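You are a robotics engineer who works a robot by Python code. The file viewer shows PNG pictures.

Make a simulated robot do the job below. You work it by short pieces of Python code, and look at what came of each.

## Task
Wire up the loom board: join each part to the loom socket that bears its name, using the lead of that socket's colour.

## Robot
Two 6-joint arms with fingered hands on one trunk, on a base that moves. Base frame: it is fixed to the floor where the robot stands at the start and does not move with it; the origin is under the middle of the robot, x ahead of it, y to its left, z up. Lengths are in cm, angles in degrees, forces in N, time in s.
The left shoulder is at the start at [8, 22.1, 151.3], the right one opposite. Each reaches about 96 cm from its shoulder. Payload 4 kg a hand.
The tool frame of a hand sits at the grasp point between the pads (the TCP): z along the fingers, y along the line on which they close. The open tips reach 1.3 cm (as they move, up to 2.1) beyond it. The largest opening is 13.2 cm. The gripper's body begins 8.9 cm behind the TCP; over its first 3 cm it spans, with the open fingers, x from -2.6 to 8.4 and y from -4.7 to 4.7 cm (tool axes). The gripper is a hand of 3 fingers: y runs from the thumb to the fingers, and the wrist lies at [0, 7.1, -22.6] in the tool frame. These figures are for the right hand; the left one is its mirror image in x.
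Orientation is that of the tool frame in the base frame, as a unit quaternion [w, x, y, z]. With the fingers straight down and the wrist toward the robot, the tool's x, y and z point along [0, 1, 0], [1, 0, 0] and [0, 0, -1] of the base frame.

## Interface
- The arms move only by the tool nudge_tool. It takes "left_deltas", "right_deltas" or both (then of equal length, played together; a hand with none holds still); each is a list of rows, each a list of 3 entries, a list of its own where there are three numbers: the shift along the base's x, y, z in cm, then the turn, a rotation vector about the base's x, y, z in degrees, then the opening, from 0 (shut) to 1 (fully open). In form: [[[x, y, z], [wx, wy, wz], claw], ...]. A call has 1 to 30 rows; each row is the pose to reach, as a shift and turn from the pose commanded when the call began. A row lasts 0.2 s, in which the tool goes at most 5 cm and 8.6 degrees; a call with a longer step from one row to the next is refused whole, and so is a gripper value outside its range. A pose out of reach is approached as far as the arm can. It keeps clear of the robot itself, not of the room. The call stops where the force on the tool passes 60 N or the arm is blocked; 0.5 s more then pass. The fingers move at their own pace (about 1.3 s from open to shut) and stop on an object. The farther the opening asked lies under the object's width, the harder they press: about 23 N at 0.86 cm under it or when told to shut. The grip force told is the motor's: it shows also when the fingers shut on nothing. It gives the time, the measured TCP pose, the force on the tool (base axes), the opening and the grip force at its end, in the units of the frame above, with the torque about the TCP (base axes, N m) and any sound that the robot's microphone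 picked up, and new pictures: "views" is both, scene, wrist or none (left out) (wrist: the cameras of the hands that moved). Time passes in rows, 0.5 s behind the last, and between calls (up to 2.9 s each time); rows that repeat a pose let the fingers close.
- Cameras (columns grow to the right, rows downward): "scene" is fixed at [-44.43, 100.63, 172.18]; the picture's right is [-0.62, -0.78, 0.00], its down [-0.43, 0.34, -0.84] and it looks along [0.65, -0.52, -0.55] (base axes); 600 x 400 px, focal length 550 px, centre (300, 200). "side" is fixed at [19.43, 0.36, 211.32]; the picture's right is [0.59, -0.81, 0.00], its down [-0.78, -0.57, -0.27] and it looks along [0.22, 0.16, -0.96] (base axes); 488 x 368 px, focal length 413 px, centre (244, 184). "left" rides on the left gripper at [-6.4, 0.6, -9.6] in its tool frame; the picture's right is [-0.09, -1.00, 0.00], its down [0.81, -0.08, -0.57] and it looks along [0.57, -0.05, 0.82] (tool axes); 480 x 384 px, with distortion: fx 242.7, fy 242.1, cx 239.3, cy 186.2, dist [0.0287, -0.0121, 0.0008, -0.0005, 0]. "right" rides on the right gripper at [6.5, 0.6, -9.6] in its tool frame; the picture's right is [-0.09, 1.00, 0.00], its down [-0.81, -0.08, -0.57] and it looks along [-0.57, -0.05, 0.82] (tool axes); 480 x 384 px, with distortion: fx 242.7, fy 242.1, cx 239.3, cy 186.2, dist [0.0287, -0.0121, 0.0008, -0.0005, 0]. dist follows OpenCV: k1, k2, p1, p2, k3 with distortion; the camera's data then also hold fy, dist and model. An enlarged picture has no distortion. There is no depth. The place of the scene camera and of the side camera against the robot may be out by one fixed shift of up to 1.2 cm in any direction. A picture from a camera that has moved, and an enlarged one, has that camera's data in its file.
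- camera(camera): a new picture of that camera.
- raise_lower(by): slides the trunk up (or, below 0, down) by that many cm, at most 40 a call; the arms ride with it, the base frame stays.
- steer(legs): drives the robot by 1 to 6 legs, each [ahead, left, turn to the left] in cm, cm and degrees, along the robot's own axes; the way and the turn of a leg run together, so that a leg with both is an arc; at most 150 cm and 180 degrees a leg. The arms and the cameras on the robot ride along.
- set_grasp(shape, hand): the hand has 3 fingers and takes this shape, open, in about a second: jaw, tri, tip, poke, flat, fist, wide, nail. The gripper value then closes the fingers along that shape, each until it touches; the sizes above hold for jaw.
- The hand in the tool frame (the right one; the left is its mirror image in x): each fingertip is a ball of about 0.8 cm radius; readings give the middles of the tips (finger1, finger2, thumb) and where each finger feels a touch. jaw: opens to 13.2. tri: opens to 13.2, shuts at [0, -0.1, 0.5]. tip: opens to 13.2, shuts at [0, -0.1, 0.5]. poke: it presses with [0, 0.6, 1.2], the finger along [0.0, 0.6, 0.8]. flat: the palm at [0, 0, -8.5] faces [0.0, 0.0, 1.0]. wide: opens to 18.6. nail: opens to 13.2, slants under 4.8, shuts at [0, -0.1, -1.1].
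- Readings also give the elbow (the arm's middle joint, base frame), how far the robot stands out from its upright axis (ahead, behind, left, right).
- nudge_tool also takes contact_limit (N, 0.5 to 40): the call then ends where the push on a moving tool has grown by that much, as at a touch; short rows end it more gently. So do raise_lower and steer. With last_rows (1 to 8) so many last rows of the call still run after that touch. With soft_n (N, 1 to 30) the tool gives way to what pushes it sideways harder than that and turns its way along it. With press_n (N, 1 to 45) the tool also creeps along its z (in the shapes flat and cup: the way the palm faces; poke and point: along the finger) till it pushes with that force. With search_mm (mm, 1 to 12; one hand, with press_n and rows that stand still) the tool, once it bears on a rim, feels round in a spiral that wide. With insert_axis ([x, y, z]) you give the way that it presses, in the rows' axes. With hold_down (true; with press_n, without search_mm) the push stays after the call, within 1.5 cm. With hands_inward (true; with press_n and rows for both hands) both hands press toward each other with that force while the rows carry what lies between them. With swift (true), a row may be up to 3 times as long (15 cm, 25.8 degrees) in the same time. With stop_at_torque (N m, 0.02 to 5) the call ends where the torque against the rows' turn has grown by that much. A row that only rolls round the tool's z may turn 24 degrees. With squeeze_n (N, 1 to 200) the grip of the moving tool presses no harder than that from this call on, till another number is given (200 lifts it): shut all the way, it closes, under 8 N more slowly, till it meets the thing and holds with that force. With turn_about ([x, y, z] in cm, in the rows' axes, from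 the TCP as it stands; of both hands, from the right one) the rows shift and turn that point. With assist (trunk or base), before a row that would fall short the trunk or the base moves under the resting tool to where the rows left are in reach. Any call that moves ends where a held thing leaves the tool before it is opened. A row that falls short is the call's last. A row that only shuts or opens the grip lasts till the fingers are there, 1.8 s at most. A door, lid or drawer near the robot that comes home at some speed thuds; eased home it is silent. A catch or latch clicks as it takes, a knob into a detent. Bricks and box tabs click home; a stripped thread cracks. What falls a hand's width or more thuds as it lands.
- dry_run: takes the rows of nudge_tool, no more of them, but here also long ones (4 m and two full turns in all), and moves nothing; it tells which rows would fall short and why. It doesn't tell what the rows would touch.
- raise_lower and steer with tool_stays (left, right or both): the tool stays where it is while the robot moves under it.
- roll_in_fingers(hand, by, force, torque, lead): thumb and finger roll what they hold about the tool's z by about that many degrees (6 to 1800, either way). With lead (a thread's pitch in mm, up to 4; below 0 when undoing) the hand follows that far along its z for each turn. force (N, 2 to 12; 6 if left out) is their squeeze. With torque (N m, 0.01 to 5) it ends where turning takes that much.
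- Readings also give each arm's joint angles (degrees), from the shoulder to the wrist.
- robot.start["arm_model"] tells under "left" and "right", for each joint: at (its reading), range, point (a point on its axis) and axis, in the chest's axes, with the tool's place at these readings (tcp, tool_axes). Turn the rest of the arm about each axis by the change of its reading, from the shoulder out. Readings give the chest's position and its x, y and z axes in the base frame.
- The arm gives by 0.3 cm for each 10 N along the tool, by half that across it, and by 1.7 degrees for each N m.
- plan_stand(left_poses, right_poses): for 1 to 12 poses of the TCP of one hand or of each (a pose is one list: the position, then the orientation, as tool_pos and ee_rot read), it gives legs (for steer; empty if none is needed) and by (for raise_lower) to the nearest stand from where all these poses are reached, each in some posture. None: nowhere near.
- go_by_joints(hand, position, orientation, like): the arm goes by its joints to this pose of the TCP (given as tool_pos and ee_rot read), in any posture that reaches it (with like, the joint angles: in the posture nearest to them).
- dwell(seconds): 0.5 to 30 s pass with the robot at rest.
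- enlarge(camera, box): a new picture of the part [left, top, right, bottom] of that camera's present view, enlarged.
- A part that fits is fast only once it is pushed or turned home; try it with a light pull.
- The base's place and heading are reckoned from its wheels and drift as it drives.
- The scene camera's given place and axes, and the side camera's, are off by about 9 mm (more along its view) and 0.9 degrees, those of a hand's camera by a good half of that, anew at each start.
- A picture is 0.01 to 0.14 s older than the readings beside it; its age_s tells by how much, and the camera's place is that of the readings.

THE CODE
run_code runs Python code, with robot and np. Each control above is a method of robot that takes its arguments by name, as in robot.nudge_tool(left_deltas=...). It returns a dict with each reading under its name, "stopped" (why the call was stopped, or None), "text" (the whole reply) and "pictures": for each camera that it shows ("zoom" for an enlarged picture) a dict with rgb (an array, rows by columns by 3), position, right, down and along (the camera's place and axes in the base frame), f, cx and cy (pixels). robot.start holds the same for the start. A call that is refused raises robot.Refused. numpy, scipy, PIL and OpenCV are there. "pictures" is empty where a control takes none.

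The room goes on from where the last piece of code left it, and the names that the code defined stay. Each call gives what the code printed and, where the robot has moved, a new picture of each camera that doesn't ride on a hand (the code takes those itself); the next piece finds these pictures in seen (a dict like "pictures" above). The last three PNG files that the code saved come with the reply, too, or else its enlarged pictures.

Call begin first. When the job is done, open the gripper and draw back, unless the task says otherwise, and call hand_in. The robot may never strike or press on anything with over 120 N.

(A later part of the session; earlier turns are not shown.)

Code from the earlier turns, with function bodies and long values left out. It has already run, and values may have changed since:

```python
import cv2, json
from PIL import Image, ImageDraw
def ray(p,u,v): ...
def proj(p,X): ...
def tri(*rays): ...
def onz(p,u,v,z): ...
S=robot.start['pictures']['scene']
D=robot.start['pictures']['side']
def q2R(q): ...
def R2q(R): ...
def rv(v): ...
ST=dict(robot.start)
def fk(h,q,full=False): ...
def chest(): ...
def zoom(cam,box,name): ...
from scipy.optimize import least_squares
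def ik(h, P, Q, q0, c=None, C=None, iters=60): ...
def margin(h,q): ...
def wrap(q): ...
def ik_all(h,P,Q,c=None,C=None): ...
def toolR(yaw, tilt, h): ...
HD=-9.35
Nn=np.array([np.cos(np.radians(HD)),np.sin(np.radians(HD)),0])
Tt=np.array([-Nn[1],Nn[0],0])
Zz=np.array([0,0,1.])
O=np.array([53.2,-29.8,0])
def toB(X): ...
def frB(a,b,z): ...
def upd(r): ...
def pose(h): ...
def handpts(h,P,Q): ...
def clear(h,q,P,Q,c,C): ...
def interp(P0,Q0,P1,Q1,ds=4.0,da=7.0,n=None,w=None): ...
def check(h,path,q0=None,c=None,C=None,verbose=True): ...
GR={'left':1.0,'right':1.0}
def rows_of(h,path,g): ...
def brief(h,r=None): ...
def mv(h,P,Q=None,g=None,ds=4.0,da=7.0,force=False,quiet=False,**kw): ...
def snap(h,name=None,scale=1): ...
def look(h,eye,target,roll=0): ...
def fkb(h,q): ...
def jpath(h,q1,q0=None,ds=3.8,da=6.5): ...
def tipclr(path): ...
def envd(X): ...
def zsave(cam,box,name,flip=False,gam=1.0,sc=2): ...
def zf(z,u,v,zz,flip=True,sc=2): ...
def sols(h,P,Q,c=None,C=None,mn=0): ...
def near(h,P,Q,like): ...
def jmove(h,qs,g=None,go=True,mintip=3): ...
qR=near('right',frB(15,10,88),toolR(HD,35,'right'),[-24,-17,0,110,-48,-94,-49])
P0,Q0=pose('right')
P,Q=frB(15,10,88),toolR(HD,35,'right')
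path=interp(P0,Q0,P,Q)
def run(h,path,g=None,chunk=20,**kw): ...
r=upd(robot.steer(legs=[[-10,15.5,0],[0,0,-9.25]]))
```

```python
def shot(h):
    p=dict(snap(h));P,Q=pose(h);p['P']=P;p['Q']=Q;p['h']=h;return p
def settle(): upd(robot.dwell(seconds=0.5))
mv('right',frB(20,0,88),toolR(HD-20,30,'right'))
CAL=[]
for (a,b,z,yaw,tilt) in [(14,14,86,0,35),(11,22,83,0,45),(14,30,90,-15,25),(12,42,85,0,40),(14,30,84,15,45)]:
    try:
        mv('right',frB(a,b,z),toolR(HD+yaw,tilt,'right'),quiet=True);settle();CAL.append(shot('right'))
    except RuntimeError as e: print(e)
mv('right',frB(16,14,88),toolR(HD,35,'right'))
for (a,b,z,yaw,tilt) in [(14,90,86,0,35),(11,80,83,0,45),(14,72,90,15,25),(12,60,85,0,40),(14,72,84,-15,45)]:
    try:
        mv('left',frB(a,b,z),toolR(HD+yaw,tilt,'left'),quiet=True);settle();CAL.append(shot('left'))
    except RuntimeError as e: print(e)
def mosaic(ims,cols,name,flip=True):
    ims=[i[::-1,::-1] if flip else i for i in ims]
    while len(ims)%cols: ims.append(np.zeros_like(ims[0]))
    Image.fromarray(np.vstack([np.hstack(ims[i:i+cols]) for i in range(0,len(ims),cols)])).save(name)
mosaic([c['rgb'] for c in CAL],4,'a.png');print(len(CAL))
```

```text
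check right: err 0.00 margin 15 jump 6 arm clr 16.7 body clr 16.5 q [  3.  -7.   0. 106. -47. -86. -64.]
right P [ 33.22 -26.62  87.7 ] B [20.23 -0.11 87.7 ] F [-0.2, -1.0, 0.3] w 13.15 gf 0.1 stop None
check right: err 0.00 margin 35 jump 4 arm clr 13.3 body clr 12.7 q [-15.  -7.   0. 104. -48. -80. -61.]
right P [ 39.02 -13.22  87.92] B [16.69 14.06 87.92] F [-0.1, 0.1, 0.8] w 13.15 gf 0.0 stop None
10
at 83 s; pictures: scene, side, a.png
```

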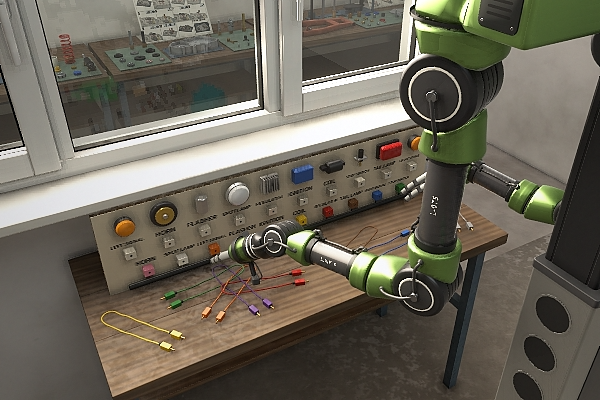

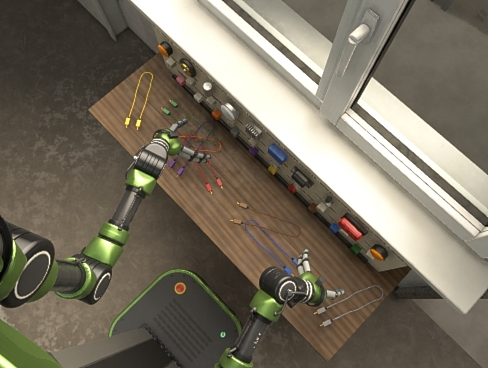

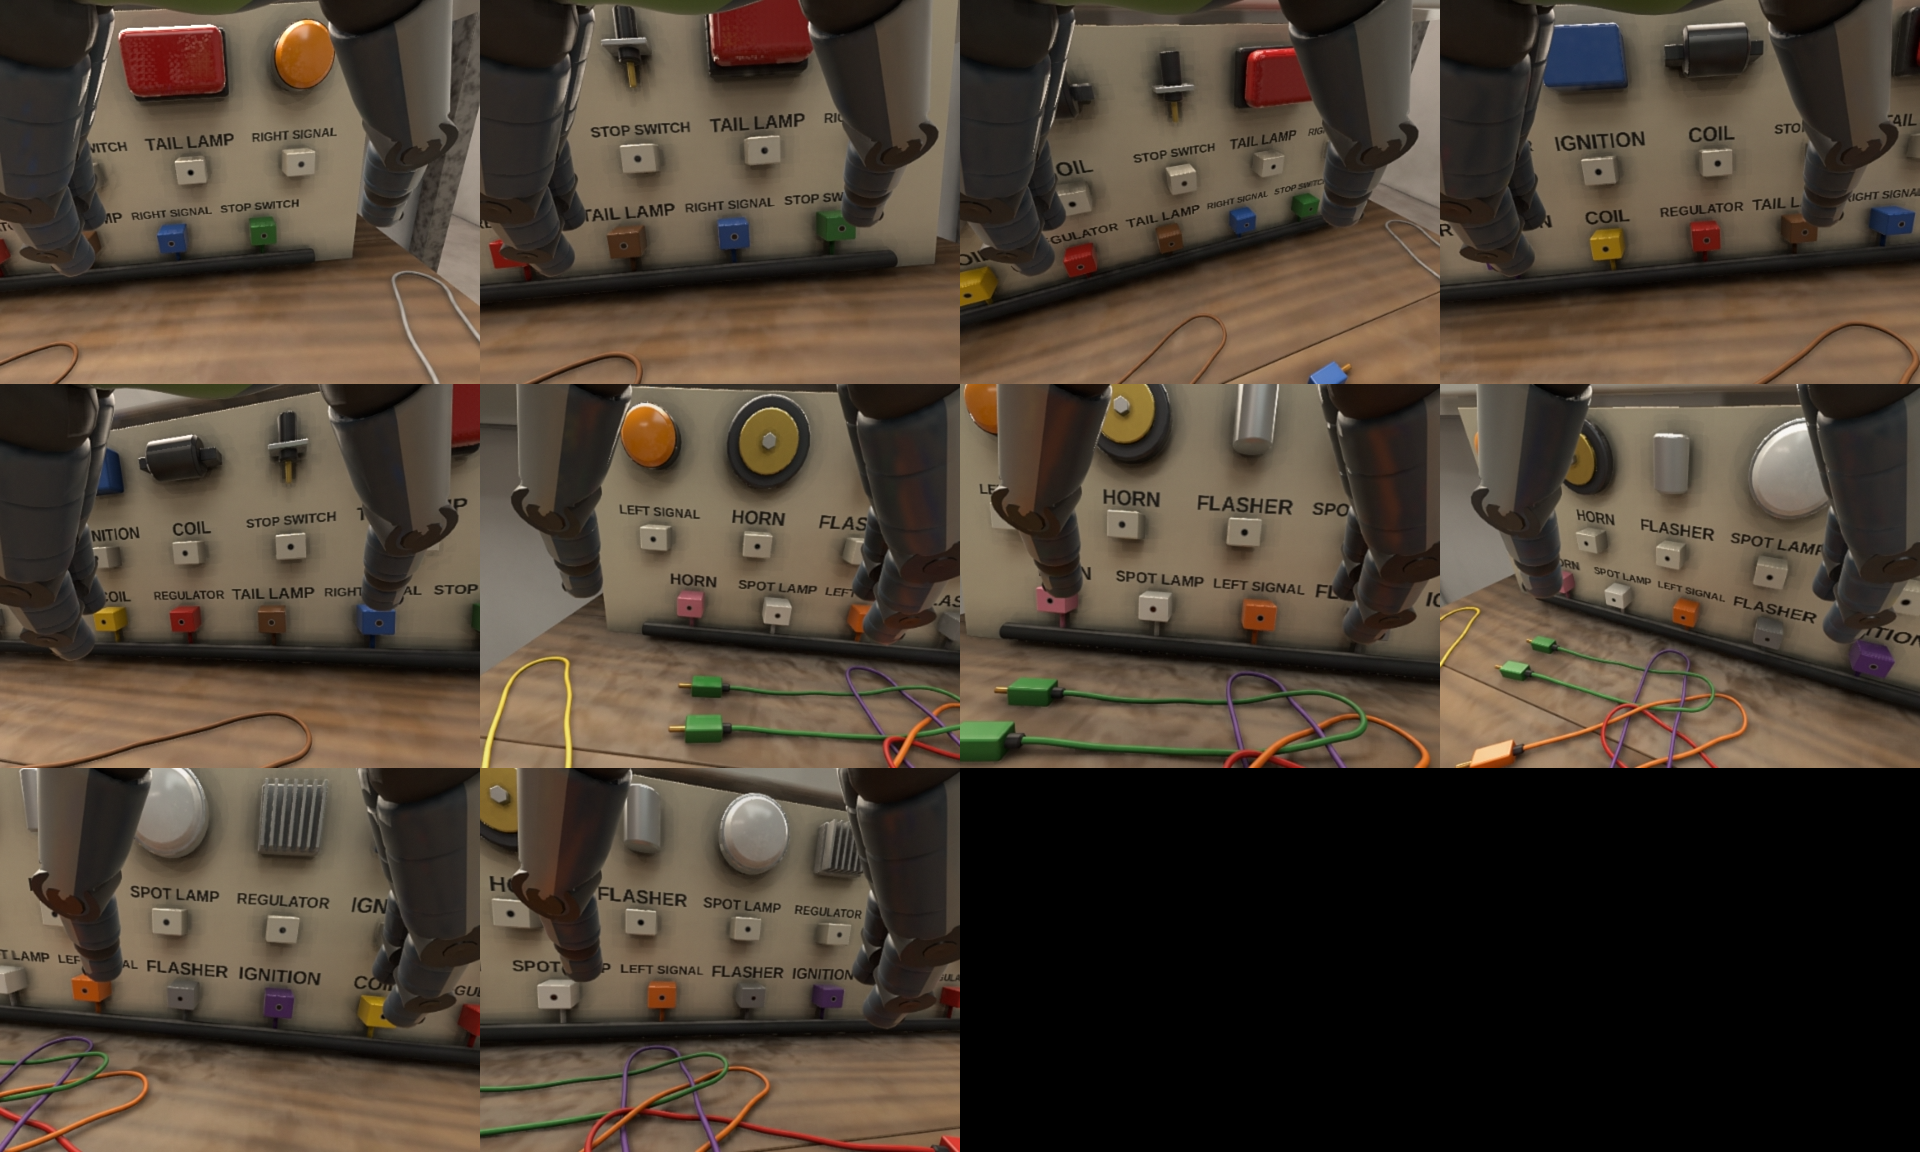

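```python
raw={0:dict(T8=(190,172),T9=(298,163),B8=(171,243),B9=(263,235)),
1:dict(T7=(637,159),T8=(764,150),B7=(623,245),B8=(734,237),B9=(841,228)),
2:dict(T6=(1072,204),T7=(1184,183),T8=(1273,166),B5=(967,295),B6=(1080,267),B7=(1172,243),B8=(1248,224),B9=(1312,208)),
3:dict(T5=(1598,172),T6=(1717,163),B5=(1605,248),B6=(1706,240),B7=(1805,231),B8=(1901,223)),
4:dict(T6=(185,553),T7=(290,546),B5=(104,621),B6=(181,622),B7=(271,622),B8=(379,623)),
5:dict(T0=(653,539),T1=(757,546),B0=(689,608),B1=(777,614)),
6:dict(T1=(1122,524),T2=(1244,532),B1=(1153,609),B2=(1260,618)),
7:dict(T1=(1586,543),T2=(1667,558),T3=(1769,577),B1=(1613,599),B2=(1682,617),B3=(1767,639),B4=(1874,666)),
8:dict(T3=(166,922),T4=(282,930),B2=(85,990),B3=(180,999),B4=(279,1007)),
9:dict(T1=(510,913),T2=(640,922),T3=(747,929),T4=(839,935),B1=(554,997),B2=(662,997),B3=(753,998),B4=(833,998))}
def blob(rgb,u,v,r=4):
    g=rgb.astype(float).max(2)
    for it in range(3):
        u0,v0=int(round(u)),int(round(v));w=g[max(v0-r,0):v0+r+1,max(u0-r,0):u0+r+1]
        yy,xx=np.mgrid[max(v0-r,0):v0+r+1,max(u0-r,0):u0+r+1]
        m=np.hypot(xx-u,yy-v)<=r+.3
        hi=np.percentile(w[m],75);lo=w[m].min();k=np.clip((hi+lo)/2+0.15*(hi-lo)-w,0,None)*m
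        u,v=(k*xx).sum()/k.sum(),(k*yy).sum()/k.sum()
    return u,v
OBS=[]
for i,d in raw.items():
    for k,(u,v) in d.items():
        u=479-(u-480*(i%4));v=383-(v-384*(i//4));uu,vv=blob(CAL[i]['rgb'],u,v)
        OBS.append((i,k,uu,vv))
def orth(M): U,_,Vt=np.linalg.svd(M);return U@Vt
NOM={}
for h in('left','right'):
    ps=[c for c in CAL if c['h']==h]
    ts=np.array([c['Q'].T@(np.array(c['position'])-c['P']) for c in ps]);print(h,ts.mean(0),ts.std(0))
    NOM[h]=(ts.mean(0),orth(np.mean([c['Q'].T@np.c_[c['right'],c['down'],c['along']] for c in ps],0)))
COR={'left':np.zeros(6),'right':np.zeros(6)}
def cam(p,cor=None):
    # corrected camera: offset in camera axes
    x=COR[p['h']] if cor is None else cor
    R=orth(np.c_[p['right'],p['down'],p['along']]);o=dict(p)
    o['position']=np.array(p['position'])+R@x[:3];R=R@rv(x[3:]);o['right'],o['down'],o['along']=R.T
    return o
def grid(g,k):
    hd=np.radians(g[0]);t=np.array([-np.sin(hd),np.cos(hd),0]);i=int(k[1])
    return np.array([g[1],g[2],0])+t*((4.5-i)*g[3])+np.array([0,0,g[4] if k[0]=='B' else g[5]])+(t*g[6] if k[0]=='T' else 0)
def res(x):
    g=x[:7];cs={'left':x[7:13],'right':x[13:19]};cc=[cam(c,cs[c['h']]) for c in CAL]
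    e=[proj(cc[i],grid(g,k))-[u,v] for i,k,u,v in OBS]
    return np.r_[np.ravel(e),x[7:10]/.4,x[13:16]/.4,x[10:13]/.6,x[16:19]/.6]
x0=np.r_[HD,frB(2,52,0)[:2],9.4,78,85,0,np.zeros(12)]
sol=least_squares(res,x0);x=sol.x;print(x[:7],x[7:13],x[13:]);e=res(x)[:-12].reshape(-1,2);print(np.sqrt((e**2).mean()))
for i in range(10): print(i,e[[o[0]==i for o in OBS]].round(1).tolist())
```

```text
left [-6.41  0.63 -9.74] [0.11 0.1  0.07]
right [ 6.41  0.63 -9.53] [0.05 0.02 0.04]
[-8.87 58.39 22.91  9.56 79.57 86.84  0.16] [-0.61  1.59 -1.06  3.06  3.    1.68] [ 1.74  1.68 -1.38  1.16 -3.27 -2.48]
6.994202863443414
0 [[12.9, 4.0], [20.3, -1.5], [-14.5, 5.3], [-14.0, 2.7]]
1 [[6.6, 2.7], [13.3, -3.9], [-16.8, 2.2], [-17.2, -0.9], [-11.1, -3.8]]
2 [[6.6, 1.0], [8.2, -2.4], [13.4, -5.8], [3.3, 1.5], [-6.1, 2.4], [-7.6, 1.7], [-5.4, 0.1], [-1.2, -1.6]]
3 [[-0.8, 4.4], [4.7, -1.6], [-3.3, 2.0], [-5.4, -0.5], [-1.4, -3.2], [7.7, -6.2]]
4 [[5.1, 3.1], [12.2, -2.9], [2.6, 4.7], [-4.4, 1.9], [-7.4, -1.0], [-4.4, -4.5]]
5 [[-14.6, -1.5], [-14.2, 1.9], [14.8, -0.8], [11.1, 1.2]]
6 [[-8.5, -2.0], [-7.0, 2.3], [17.0, -2.5], [13.5, -0.3]]
7 [[-7.4, -2.9], [-5.7, -1.1], [-5.0, 1.0], [6.8, 1.3], [6.6, 2.1], [4.5, 2.8], [-0.8, 2.9]]
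8 [[-1.4, -1.2], [1.7, 2.9], [5.1, -3.8], [4.9, -1.7], [2.0, 0.5]]
9 [[-17.9, -7.1], [-8.4, -0.9], [-4.7, 4.1], [-4.6, 8.4], [11.0, -6.2], [8.0, -2.1], [3.3, 1.5], [-2.4, 4.7]]
at 83 s; pictures: none, as the robot has not moved
```

```python
def grid(g,k):
    hd=np.radians(g[0]);t=np.array([-np.sin(hd),np.cos(hd),0]);i=int(k[1])
    if k[0]=='B': return np.array([g[1],g[2],g[4]])+t*((4.5-i)*g[3])
    return np.array([g[1],g[2],g[5]])+t*((4.5-i)*g[6]+g[7])
def res(x):
    g=x[:8];cs={'left':x[8:14],'right':x[14:20]};cc=[cam(c,cs[c['h']]) for c in CAL]
    e=[proj(cc[i],grid(g,k))-[u,v] for i,k,u,v in OBS]
    return np.r_[np.ravel(e),x[8:11]/.4,x[14:17]/.4,x[11:14]/.6,x[17:20]/.6]
x0=np.r_[HD,frB(2,52,0)[:2],9.2,78,85,9.8,0,np.zeros(12)]
sol=least_squares(res,x0);x=sol.x;print(x[:8],x[8:14],x[14:]);e=res(x)[:-12].reshape(-1,2);print(np.sqrt((e**2).mean()))
for i in range(10): print(i,e[[o[0]==i for o in OBS]].round(1).tolist())
print(np.sqrt(np.diag(np.linalg.inv(sol.jac.T@sol.jac))))
```

```text
[-9.42 58.74 22.47  9.17 78.94 85.91  9.97  0.01] [ 0.22 -0.24 -0.51 -0.09  0.24 -0.06] [-0.35  0.41 -0.32 -0.35  0.39 -0.1 ]
0.6397126533772952
0 [[-0.1, 1.9], [0.7, 1.6], [0.0, 2.2], [0.4, 1.9]]
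1 [[-0.4, -0.5], [-1.0, -0.6], [-0.4, -0.8], [-0.9, -1.1], [-1.0, -0.9]]
2 [[-0.6, -0.7], [-0.2, -0.7], [0.2, -0.7], [-0.4, -0.6], [-0.5, -0.5], [-0.3, -0.4], [-0.1, -0.5], [0.3, -0.4]]
3 [[0.7, 1.3], [0.1, 0.9], [0.8, 0.8], [0.2, 0.6], [-0.1, 0.5], [-0.1, 0.2]]
4 [[0.4, -0.5], [0.5, -0.8], [0.7, -0.3], [0.4, -0.5], [0.4, -0.5], [0.8, -0.7]]
5 [[-0.8, 0.3], [-1.3, -0.1], [-0.9, 0.1], [-1.1, 0.2]]
6 [[1.2, -0.1], [0.7, -0.4], [0.7, -0.2], [0.7, -0.2]]
7 [[-0.3, -0.2], [-0.6, -0.4], [-0.5, -0.5], [-0.4, 0.0], [-0.6, -0.0], [-0.5, 0.1], [0.0, 0.2]]
8 [[0.3, 0.3], [-0.4, 0.2], [0.4, 0.4], [-0.1, 0.2], [-0.3, 0.2]]
9 [[0.3, -0.1], [0.3, -0.2], [0.4, -0.2], [0.8, -0.2], [0.0, 0.1], [0.2, 0.1], [0.5, 0.1], [0.9, 0.2]]
[0.12 0.06 0.13 0.01 0.15 0.16 0.01 0.03 0.14 0.2  0.08 0.31 0.22 0.12 0.15 0.2  0.09 0.31 0.21 0.11]
at 83 s; pictures: none, as the robot has not moved
```

```python
G=x[:8].copy();COR['left']=x[8:14].copy();COR['right']=x[14:20].copy()
def setframe(G):
    global HD,Nn,Tt,O
    HD=float(G[0]);Nn=np.array([np.cos(np.radians(HD)),np.sin(np.radians(HD)),0]);Tt=np.array([-Nn[1],Nn[0],0])
    O=np.array([G[1],G[2],0])+3.0*Nn-52.5*Tt
setframe(G)
for k in('B0','B9','T0','T9'):print(k,toB(grid(G,k)))
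def tips(h):
    P,Q=pose(h);return P+np.array(ST[h+'_fingertips'])@Q.T
mv('left',frB(16,85,90),toolR(HD,25,'left'),quiet=True)
mv('right',frB(12,20,86),toolR(HD,15,'right'),g=0.15,quiet=True)
mv('right',frB(9,14,77),toolR(HD,0,'right'),g=0.15)
r=mv('right',frB(9,14,72.5),ds=0.4,contact_limit=2.5,force=True)
print(r['text']);print(tips('right'))
```

```text
B0 [ 3.   93.78 78.94]
B9 [ 3.   11.22 78.94]
T0 [ 3.   97.37 85.91]
T9 [ 3.    7.66 85.91]
check right: err 0.00 margin 22 jump 16 arm clr -1.1 body clr 2.5 q [ -9.  28.   0.  46. -39. -85. -73.]
Traceback (most recent call last):
  File "code29", line 13, in <module>
    mv('right',frB(9,14,77),toolR(HD,0,'right'),g=0.15)
    ~~^^^^^^^^^^^^^^^^^^^^^^^^^^^^^^^^^^^^^^^^^^^^^^^^^
  File "code9", line 58, in mv
    if not ck['ok'] and not force: raise RuntimeError('bad path '+str(ck))
                                   ^^^^^^^^^^^^^^^^^^^^^^^^^^^^^^^^^^^^^^^
RuntimeError: bad path {'ok': np.False_, 'err': np.float64(0.004716451788028429), 'margin': np.float64(21.93386770219304), 'arm': np.float64(-1.0995922487675642), 'body': np.float64(2.4738633753705894), 'q': array([ -9.32,  28.42,   0.  ,  46.49, -39.46, -84.63, -72.97]), 'jump': np.float64(16.32061927119271)}
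at 86 s; pictures: scene, side
```

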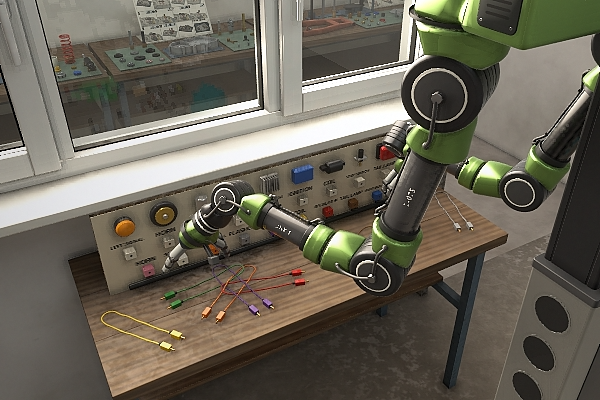

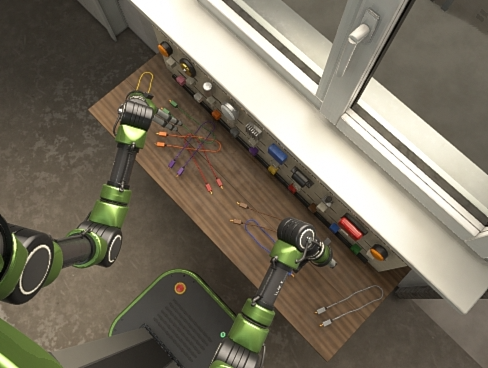

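```python
mv('right',frB(14,13,77),toolR(HD,0,'right'),g=0.15)
r=mv('right',frB(14,13,72.5),ds=0.4,contact_limit=2.5,force=True)
print(r['text']);print(tips('right'))
```

```text
check right: err 0.00 margin 21 jump 8 arm clr 3.7 body clr 7.4 q [ -9.  18.   0.  63. -39. -89. -77.]
right P [ 41.63 -14.8   77.02] B [13.78 12.94 77.02] F [0.2, 0.5, 0.5] w 1.82 gf 0.0 stop None
check right: err 0.01 margin 26 jump 2 arm clr 3.4 body clr 7.3 q [ -9.  21.   0.  51. -40. -82. -71.]
STOPPED stopped in row 6 (right hand): the force on the tool changed by as much as was asked; the commanded pose now lies on the row's line, as far along as the tool got
right P [ 41.58 -14.7   75.38] B [13.84 13.03 75.38] F [-0.3, -0.2, -0.7] w 1.88 gf 0.1 stop stopped in row 6 (right hand): the force on the tool changed by as much as was asked; the commanded pose now lies on the row's line, as far along as the tool got
t: 89.3
left_tool_pos: [51.18, 56.55, 89.51]
left_ee_rot: [0.019, 0.973, -0.084, 0.215]
left_force: [1.2, 1.1, -0.1]
left_wrist_torque: [-0.02, 0.01, 0.0]
left_width: 13.18
left_gripper_force: 0.1
left_shape: jaw
left_fingertips: [[-1.18, 7.38, 0.5], [1.18, 7.51, 0.55], [0.06, -7.51, 0.45]]
left_joint angles: [30.7, 6.1, 0.0, 96.7, -25.0, -63.7, -109.1]
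left_elbow: [8.44, 38.58, 106.26]
right_tool_pos: [41.58, -14.7, 75.38]
right_ee_rot: [0.001, 0.085, 0.996, 0.0]
right_force: [-0.3, -0.2, -0.7]
right_wrist_torque: [0.0, 0.01, 0.0]
right_width: 1.88
right_gripper_force: 0.1
right_shape: jaw
right_fingertips: [[1.21, 1.82, 0.45], [-1.15, 1.68, 0.44], [-0.01, -1.92, 0.37]]
right_joint angles: [-9.5, 18.1, 0.0, 60.4, -39.3, -87.3, -74.7]
right_elbow: [9.53, -7.83, 108.86]
right joints allow a turn about the tool's z of: [260.0, -80.0]
trunk travel left (down, up): [-68.5, 15.5]
robot x, y, heading: [-9.69, 14.97, -8.9]
stands out: [60.4, 29.0, 59.1, 30.2]
chest position: [-9.49, 15.12, 143.19]
chest axes: [[0.9877, -0.1564, -0.0025], [0.1564, 0.9877, -0.0006], [0.0026, 0.0002, 1.0]]
stopped in row 6 (right hand): the force on the tool changed by as much as was asked; the commanded pose now lies on the row's line, as far along as the tool got
[[ 40.7  -12.7   74.93]
 [ 43.   -13.24  74.94]
 [ 41.27 -16.59  75.01]]
at 89 s; pictures: scene, side
```

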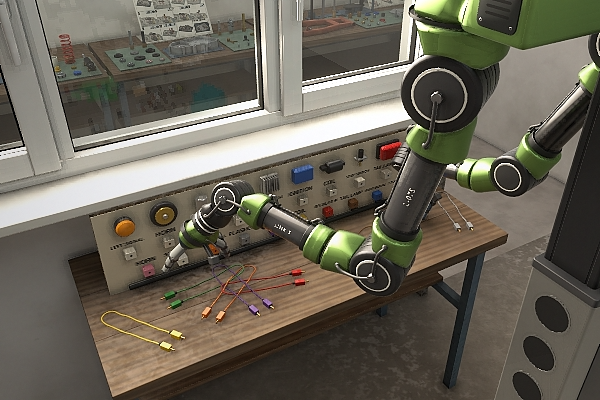

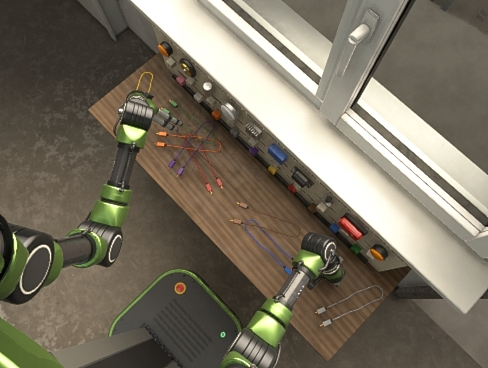

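```python
r=mv('right',frB(14,13,72.5),ds=0.3,contact_limit=4,force=True)
print(tips('right'),ST['right_force']);r=upd(robot.dwell(seconds=1));print(r['text'])
```

```text
check right: err 0.01 margin 29 jump 2 arm clr 3.4 body clr 7.7 q [ -9.  21.   0.  51. -40. -82. -70.]
STOPPED stopped in row 3 (right hand): the force on the tool changed by as much as was asked; the commanded pose now lies on the row's line, as far along as the tool got
right P [ 41.74 -14.59  75.43] B [13.7  13.16 75.43] F [0.6, -0.4, 1.0] w 1.99 gf 0.0 stop stopped in row 3 (right hand): the force on the tool changed by as much as was asked; the commanded pose now lies on the row's line, as far along as the tool got
[[ 40.8  -12.62  74.91]
 [ 43.2  -13.03  74.9 ]
 [ 41.43 -16.48  75.06]] [0.6, -0.4, 1.0]
t: 91.3
left_tool_pos: [51.15, 56.56, 89.51]
left_ee_rot: [0.019, 0.973, -0.084, 0.215]
left_force: [-0.3, -0.4, -0.3]
left_mean force: [-0.04, -0.11, -0.02]
left_wrist_torque: [0.02, 0.0, -0.01]
left_width: 13.18
left_gripper_force: 0.1
left_shape: jaw
left_fingertips: [[-1.18, 7.38, 0.5], [1.18, 7.51, 0.55], [0.06, -7.51, 0.45]]
left_joint angles: [30.7, 6.0, 0.0, 96.7, -25.0, -63.7, -109.1]
left_elbow: [8.46, 38.79, 106.42]
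right_tool_pos: [41.7, -14.59, 75.45]
right_ee_rot: [0.001, 0.085, 0.996, 0.0]
right_force: [0.2, -0.2, -0.2]
right_mean force: [-0.08, -0.13, 0.3]
right_wrist_torque: [-0.02, 0.01, -0.01]
right_width: 1.93
right_gripper_force: 0.0
right_shape: jaw
right_fingertips: [[1.26, 1.78, 0.52], [-1.17, 1.78, 0.53], [-0.01, -1.92, 0.37]]
right_joint angles: [-9.3, 18.1, 0.0, 60.2, -39.3, -87.2, -74.7]
right_elbow: [9.64, -7.82, 108.71]
trunk travel left (down, up): [-68.5, 15.5]
robot x, y, heading: [-9.69, 14.97, -8.9]
stands out: [60.4, 29.0, 59.1, 30.2]
chest position: [-9.55, 15.16, 143.24]
chest axes: [[0.9877, -0.1564, -0.0023], [0.1564, 0.9877, -0.0006], [0.0024, 0.0003, 1.0]]
at 91 s; pictures: scene, side
```

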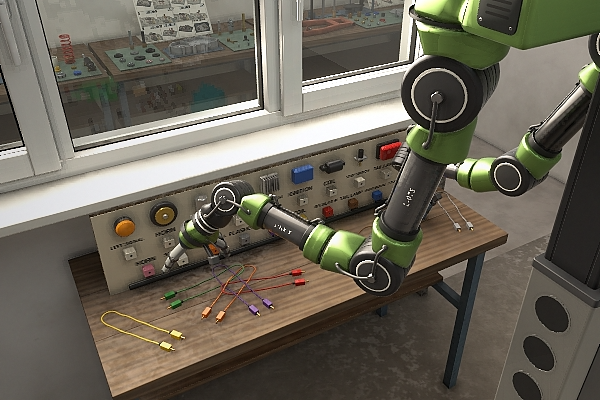

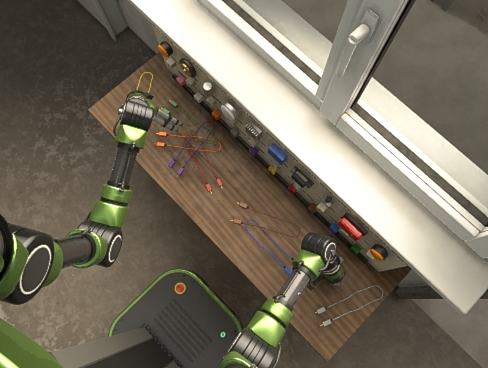

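```python
ZT=73.95
mv('right',frB(16,13,82),g=0.6,quiet=True)
mv('right',frB(20,19,81),toolR(HD,10,'right'),quiet=True);settle()
s1=shot('right');Image.fromarray(s1['rgb'][::-1,::-1]).resize((960,768),Image.LANCZOS).save('a.png')
```

```text
at 94 s; pictures: scene, side, a.png
```

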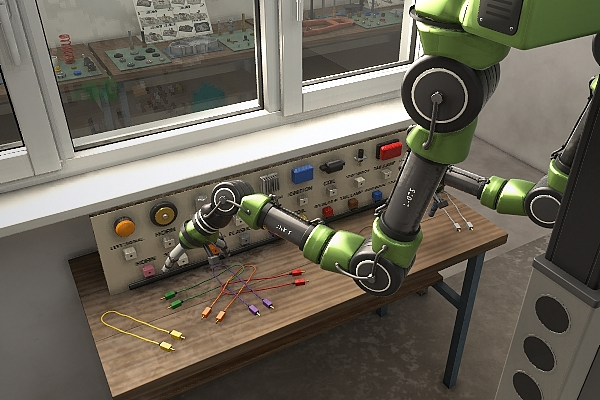

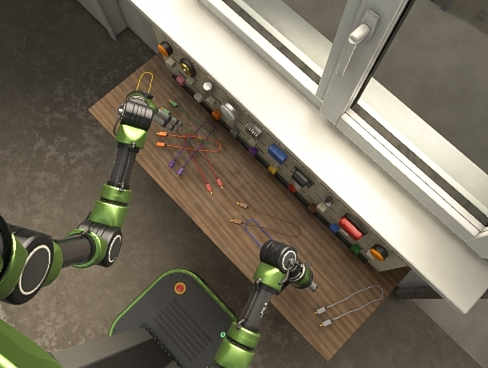

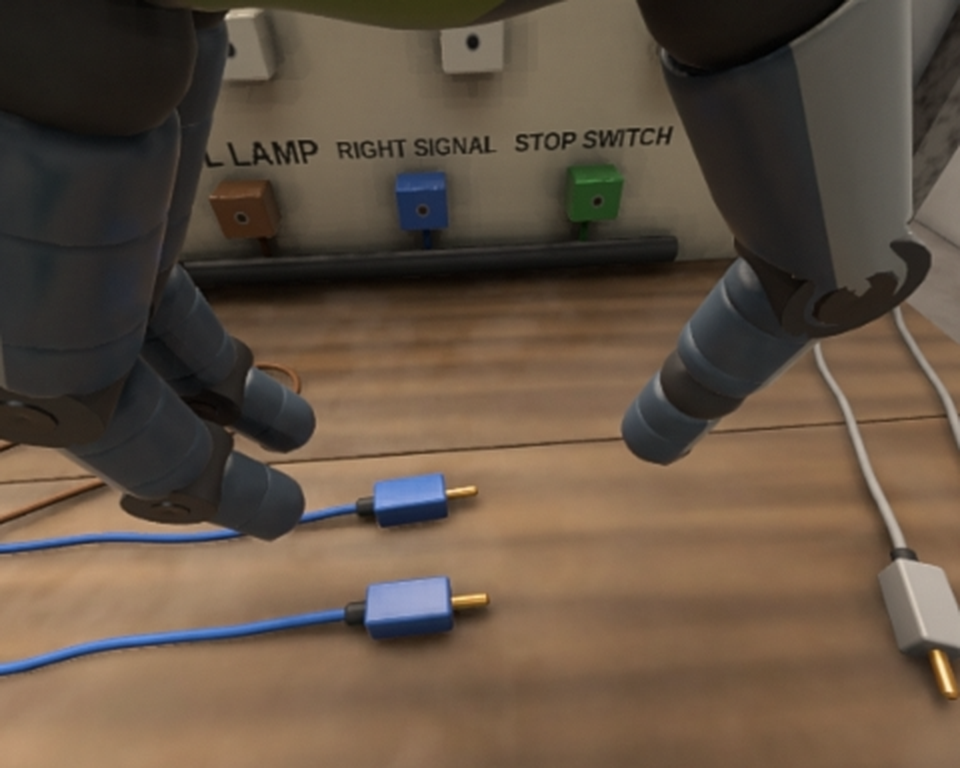

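```python
def zshot(h,box):
    z=dict(robot.enlarge(camera=h,box=[int(round(b)) for b in box])['pictures']['zoom']);P,Q=pose(h);z['P']=P;z['Q']=Q;z['h']=h;return z
def zat(h,X,half=6.0,ref=None):
    # zoom around 3D point X, half-width in cm
    ref=ref or shot(h);c=cam(ref);u,v=proj(c,X);d=np.linalg.norm(X-c['position']);w=max(40,half*242/d)
    w=min(w,239);hh=w*.8;u=np.clip(u,w,480-w);v=np.clip(v,hh,384-hh)
    return zshot(h,[u-w,v-hh,u+w,v+hh])
def show(p,name,sc=2,segs=None,pts=None,gam=1.0,flip=True):
    im=np.clip((p['rgb']/255.)**gam*255,0,255).astype(np.uint8);H,W=im.shape[:2]
    if flip: im=im[::-1,::-1]
    im=Image.fromarray(im).resize((W*sc,H*sc),Image.LANCZOS);dr=ImageDraw.Draw(im);c=cam(p) if 'h' in p else p
    def f(X):
        u,v=proj(c,X)
        if flip:u,v=W-1-u,H-1-v
        return ((u+.5)*sc-.5,(v+.5)*sc-.5)
    for s in segs or []: dr.line([f(s[0]),f(s[1])],fill=s[2] if len(s)>2 else (0,255,255),width=1)
    for X in pts or []:
        u,v=f(X);dr.line([u-6,v,u+6,v],fill=(255,0,255));dr.line([u,v-6,u,v+6],fill=(255,0,255))
    if name: im.save(name)
    return im
def px(p,u,v,sc=2,flip=True):
    H,W=p['rgb'].shape[:2];u=(u+.5)/sc-.5;v=(v+.5)/sc-.5
    return (W-1-u,H-1-v) if flip else (u,v)
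def R_(p,u,v,sc=2,flip=True): return ray(cam(p) if 'h' in p else p,*px(p,u,v,sc,flip))
def Z_(p,u,v,z,sc=2,flip=True):
    o,d=R_(p,u,v,sc,flip);return o+d*(z-o[2])/d[2]
Xb=Z_(s1,412,605,ZT+.75);print(toB(Xb))
z1=zat('right',Xb,3.2,s1);show(z1,'a.png');print({k:v for k,v in z1.items() if k!='rgb'})
mv('right',frB(19,23,80),toolR(HD,25,'right'),quiet=True);settle()
mv('right',frB(24,17,80),toolR(HD+30,25,'right'),quiet=True);settle()
z2=zat('right',Xb,3.2);show(z2,'b.png')
```

```text
[21.67 21.03 74.7 ]
{'position': array([28.67, -5.91, 89.5 ]), 'right': array([0.25, 0.97, 0.01]), 'down': array([ 0.68, -0.18,  0.71]), 'along': array([ 0.69, -0.17, -0.71]), 'f': 1257.3, 'cx': 63.4, 'cy': 734.9, 'age_s': 0.038, 'P': array([36.32, -7.68, 81.14]), 'Q': array([[-0.97,  0.16,  0.17],
       [ 0.16,  0.99, -0.04],
       [-0.17, -0.01, -0.98]]), 'h': 'right'}
at 98 s; pictures: scene, side, a.png, b.png
```

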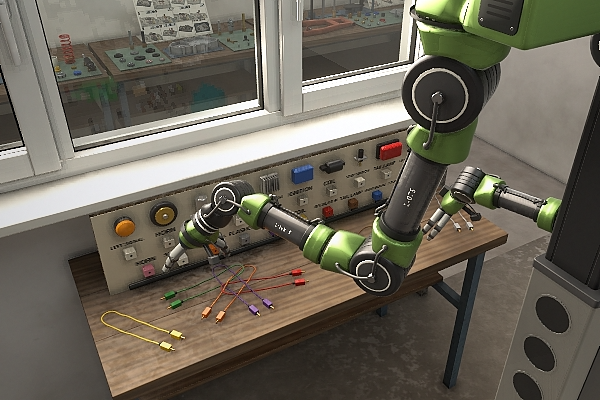

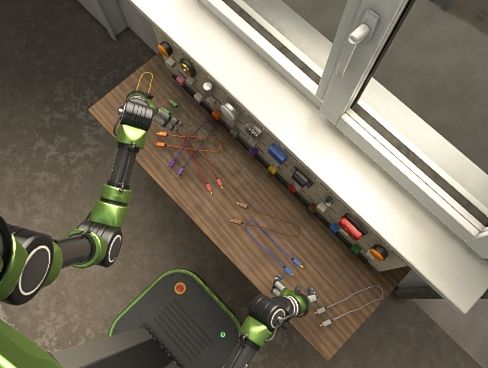

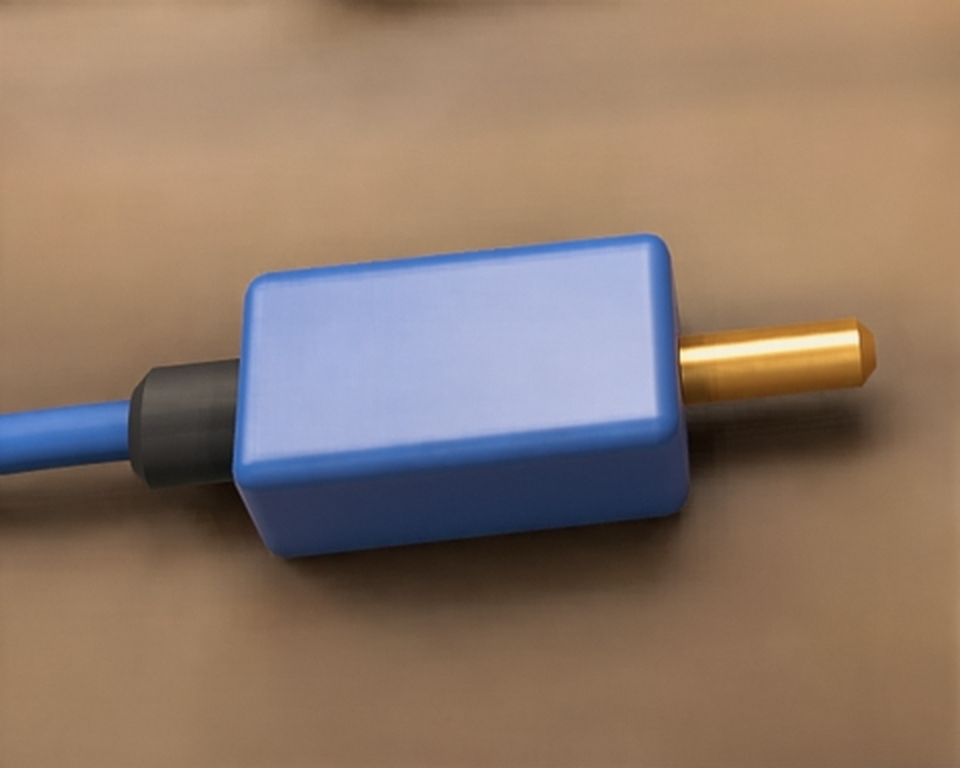

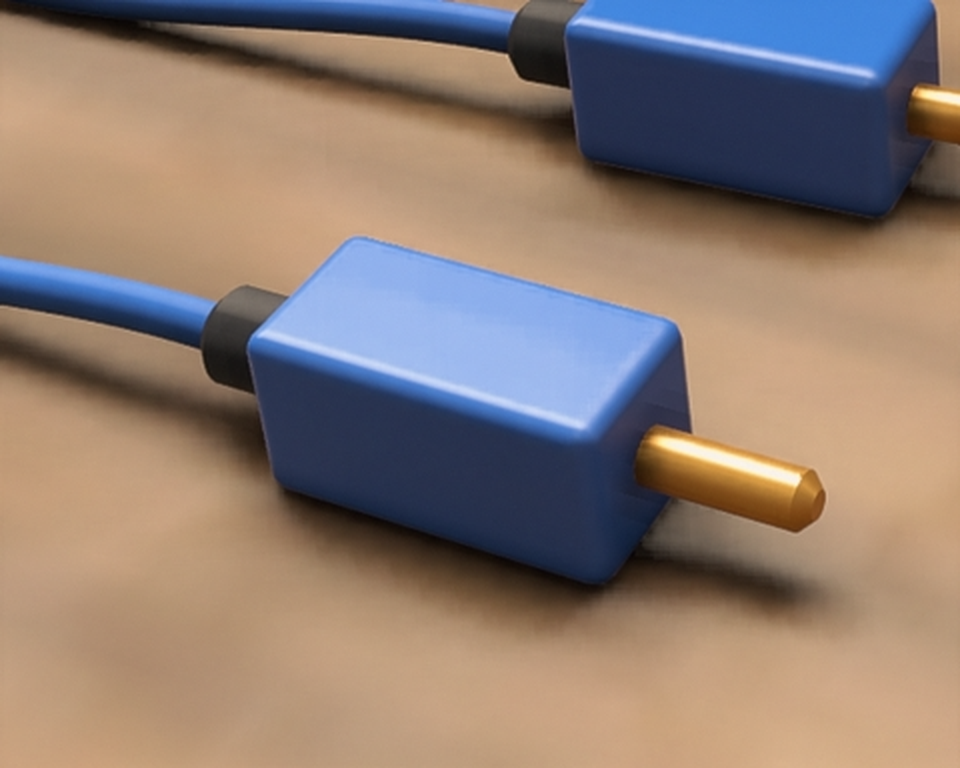

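```python
def plugpt(name,L,W,H,pin):
    # plug frame: x to the pin, y left, z up
    if name=='tip': return np.array([L/2+pin,0,0])
    if name=='base': return np.array([L/2,0,0])
    return np.array([L/2*(1 if name[0]=='f' else -1),W/2*(1 if name[1]=='l' else -1),H/2*(1 if name[2]=='t' else -1)])
o1={'rlt':(247,276),'flt':(666,231),'frt':(680,434),'rrt':(232,480),'rrb':(274,561),'frb':(690,511),'tip':(878,351)}
o2={'rlt':(350,233),'flt':(681,322),'frt':(582,442),'rrt':(247,343),'rrb':(277,490),'frb':(603,589),'tip':(819,501),'base':(650,456)}
def res(x):
    e=[]
    for z,o,dd in((z1,o1,0*x[:3]),(z2,o2,x[8:11])):
        c=cam(z)
        for k,uv in o.items(): e+=list(proj(c,x[:3]+dd+rv([0,0,x[3]])@plugpt(k,*x[4:8]))-px(z,*uv))
    return np.r_[e,x[8:11]*20]
sol=least_squares(res,np.r_[Xb,-100,2.7,1.5,1.5,1.3,0,0,0]);print(sol.x,toB(sol.x[:3]),np.abs(sol.fun).max());print(toB(Z_(z1,128,431,sol.x[2])))
```

```text
[ 35.22  -5.45  74.51 -98.1    2.53   1.21   1.23   1.23   0.03   0.02  -0.1 ] [21.64 21.12 74.51] 2.630128877639436
[21.67 23.17 74.51]
at 98 s; pictures: none, as the robot has not moved
```

```python
ZT=73.92;PL,PW,PIN=2.53,1.22,1.23
def ortho(ps,ar=(0,34),br=(-8,113),z=None,ppc=12,name=None,step=5,gam=1.0,marks=None):
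    z=ZT+.9 if z is None else z
    aa=np.arange(ar[0],ar[1],1/ppc);bb=np.arange(br[1],br[0],-1/ppc)
    A,B=np.meshgrid(aa,bb,indexing='ij');X=O-A[...,None]*Nn+B[...,None]*Tt+z*Zz
    out=np.zeros(A.shape+(3,),np.uint8);best=np.zeros(A.shape)
    for p in ps:
        c=cam(p) if 'h' in p else p;H,W=p['rgb'].shape[:2]
        Y=X-np.array(c['position']);zc=Y@np.array(c['along']);xx=Y@np.array(c['right'])/zc;yy=Y@np.array(c['down'])/zc
        if c.get('dist') is not None:
            k=c['dist'];r2=np.minimum(xx*xx+yy*yy,3);s=1+k[0]*r2+k[1]*r2*r2
            xx,yy=xx*s+2*k[2]*xx*yy+k[3]*(r2+2*xx*xx),yy*s+k[2]*(r2+2*yy*yy)+2*k[3]*xx*yy
        u=(c['cx']+c['f']*xx).astype(np.float32);v=(c['cy']+c.get('fy',c['f'])*yy).astype(np.float32)
        w=np.clip(np.minimum(np.minimum(u,W-1-u),np.minimum(v,H-1-v)),0,None)*(zc>0)
        im=cv2.remap(p['rgb'],u,v,cv2.INTER_CUBIC);m=w>best;out[m]=im[m];best=np.maximum(best,w)
    out=np.clip((out/255.)**gam*255,0,255).astype(np.uint8)
    im=Image.fromarray(out);dr=ImageDraw.Draw(im)
    for a in np.arange(np.ceil(ar[0]/step)*step,ar[1],step):
        for b in np.arange(np.ceil(br[0]/step)*step,br[1],step):
            x,y=(br[1]-b)*ppc,(a-ar[0])*ppc;dr.line([x-2,y,x+2,y],fill='cyan');dr.line([x,y-2,x,y+2],fill='cyan')
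        dr.text((2,(a-ar[0])*ppc),f'{a:g}',fill='white')
    for b in np.arange(np.ceil(br[0]/step)*step,br[1],step): dr.text(((br[1]-b)*ppc-5,1),f'{b:g}',fill='white')
    for m in marks or []:
        dr.line([(br[1]-m[0][1])*ppc,(m[0][0]-ar[0])*ppc,(br[1]-m[1][1])*ppc,(m[1][0]-ar[0])*ppc],fill='magenta')
    if name: im.save(name)
    return im
SIDE=np.zeros(3)
def sidez(a,b,half=26,camn='side'):
    p0={'side':D,'scene':S}[camn];u,v=proj(p0,frB(a,b,ZT));w=half*p0['f']/np.linalg.norm(frB(a,b,ZT)-p0['position']);H,W=p0['rgb'].shape[:2]
    z=dict(robot.enlarge(camera=camn,box=[int(max(0,u-w)),int(max(0,v-w*H/W)),int(min(W,u+w)),int(min(H,v+w*H/W))])['pictures']['zoom'])
    if camn=='side': z['position']=np.array(z['position'])+SIDE
    return z
def topmap(name='a.png',bs=(3,22,41,60,79,100),**kw): return ortho([sidez(17,b) for b in bs],name=name,**kw)
def park(h):
    s=1 if h=='left' else -1
    return mv(h,frB(38,52+s*52,95),toolR(HD+s*25,25,h),quiet=True)
mv('right',frB(26,12,88),toolR(HD,25,'right'),quiet=True)
park('right');park('left');topmap(ppc=14)
```

```text
at 103 s; pictures: scene, side, a.png
```

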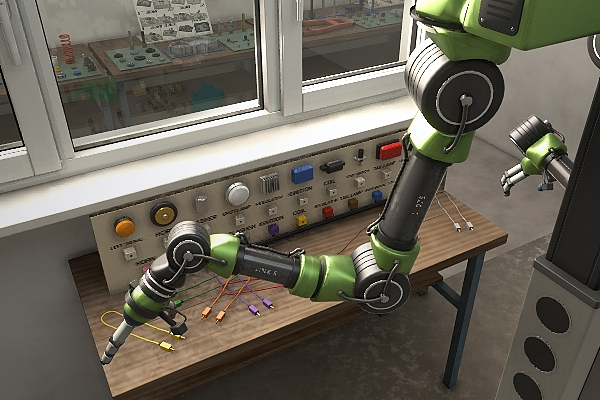

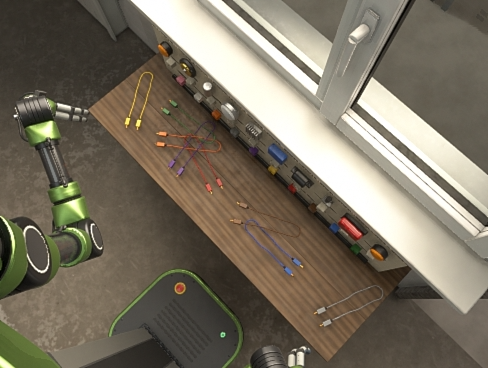

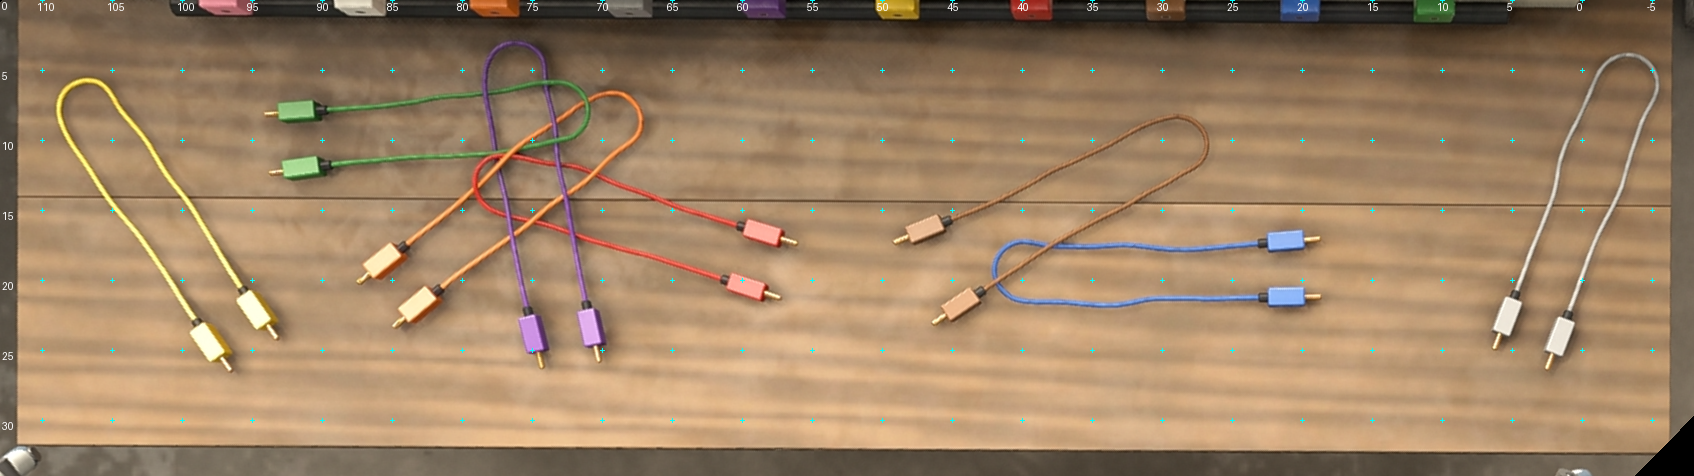

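```python
c0,C0=chest()
def cz(z): c,C=chest();c=c.copy();c[2]=z;return c,C
for tz in (135,150):
  c,C=cz(tz);print('trunk',tz)
  for b in (5,20,35,50,65,80):
    row=[]
    q=np.array([-15,10,0,80,-45,-80,-60.])
    out={}
    for sgn in (1,-1):
        qq=q.copy()
        for yaw in np.arange(0,241,15)*sgn:
            qq,e=ik('right',frB(19,b,75.5),toolR(HD+yaw,15,'right'),qq,c,C)
            out[int(yaw)]=(qq.copy(),e)
    print(b,' '.join(f"{y}:{out[y][0][5]:.0f}/{out[y][0][6]:.0f}"+('!' if out[y][1]>.1 else '') for y in range(-210,151,30)))
  for k in ('B9','B7','B5','B4','B3','T9','T7','T5','T4','T3'):
    print(k,sols('right',grid(G,k)-2*Nn,toolR(HD,15,'right'),c,C,-10)[:1],end='; ')
  print()
```

```text
trunk 135
5 -210:-97/109 -180:-112/87 -150:-123/61 -120:-130/32 -90:-130/-2 -60:-121/-33 -30:-104/-59 0:-83/-84 30:-63/-116 60:-54/-159 90:-63/-200 120:-79/-228 150:-97/-251
20 -210:-85/124 -180:-102/102 -150:-116/78 -120:-126/52 -90:-131/20 -60:-128/-13 -30:-116/-42 0:-97/-67 30:-76/-94 60:-58/-129 90:-55/-174 120:-68/-210 150:-85/-236
35 -210:-72/138 -180:-89/113 -150:-103/90 -120:-114/65 -90:-122/38 -60:-125/7 -30:-120/-24 0:-106/-52 30:-87/-78 60:-66/-107 90:-54/-147 120:-58/-190 150:-72/-222
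50 -210:-59/149 -180:-73/118 -150:-87/92! -120:-104/72! -90:-115/48! -60:-118/21! -30:-112/-7! 0:-103/-35 30:-90/-63 60:-71/-91 90:-54/-126 120:-50/-171 150:-59/-211
65 -210:-34/145! -180:-56/121! -150:-77/99! -120:-96/77! -90:-109/53! -60:-114/28! -30:-112/3! 0:-100/-22! 30:-82/-45! 60:-55/-60! 90:-26/-71 120:-9/-152 150:-41/-205!
80 -210:-33/173! -180:-51/137! -150:-74/108! -120:-95/82! -90:-110/56! -60:-116/32! -30:-115/8! 0:-105/-17! 30:-88/-43! 60:-65/-69! 90:-42/-102! 120:-28/-146! 150:-33/-187!
B9 [([-7.0, 21.0, 0.0, 74.0, -41.0, -87.0, -78.0], 28)]; B7 [([-25.0, 31.0, 0.0, 59.0, -42.0, -95.0, -61.0], 20)]; B5 []; B4 []; B3 []; T9 [([-3.0, 21.0, 0.0, 85.0, -41.0, -93.0, -89.0], 22)]; T7 [([-24.0, 29.0, 0.0, 73.0, -43.0, -104.0, -71.0], 11)]; T5 [([-39.0, 57.0, 0.0, 22.0, -39.0, -97.0, -43.0], 18)]; T4 []; T3 []; 
trunk 150
5 -210:-72/87 -180:-78/63! -150:-88/46! -120:-92/28! -90:-89/9! -60:-94/-16 -30:-83/-41 0:-64/-65 30:-40/-98 60:-28/-160 90:-40/-218 120:-58/-249 150:-72/-273
20 -210:-44/65 -180:-66/69 -150:-86/60! -120:-95/41! -90:-97/21! -60:-92/1 -30:-91/-25 0:-77/-49 30:-56/-75 60:-34/-115 90:-30/-184 120:-46/-230 150:-64/-258
35 -210:-49/113 -180:-67/93! -150:-84/76! -120:-97/56! -90:-104/34! -60:-103/11! -30:-95/-11! 0:-80/-31 30:-66/-57 60:-44/-87 90:-27/-140 120:-32/-209 150:-49/-247
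50 -210:-28/114! -180:-50/98! -150:-69/81! -120:-85/62! -90:-94/42! -60:-96/21! -30:-91/0! 0:-79/-20! 30:-62/-37! 60:-48/-67! 90:-24/-97 120:-9/-214! 150:-35/-228!
65 -210:-18/158! -180:-41/118! -150:-65/93! -120:-84/71! -90:-96/49! -60:-101/27! -30:-98/5! 0:-88/-17! 30:-70/-39! 60:-46/-61! 90:-20/-101! 120:-10/-156! 150:-18/-201!
80 -210:-19/178! -180:-37/138! -150:-62/104! -120:-84/78! -90:-98/53! -60:-104/31! -30:-103/9! 0:-94/-14! 30:-77/-38! 60:-53/-66! 90:-27/-107! 120:-16/-148! 150:-19/-181!
B9 [([-7.0, 32.0, 0.0, 30.0, -48.0, -63.0, -54.0], 28)]; B7 []; B5 []; B4 []; B3 []; T9 [([-3.0, 23.0, 0.0, 58.0, -43.0, -74.0, -72.0], 41)]; T7 [([-24.0, 34.0, 0.0, 39.0, -42.0, -82.0, -51.0], 33)]; T5 []; T4 []; T3 [];
at 103 s; pictures: none, as the robot has not moved
```

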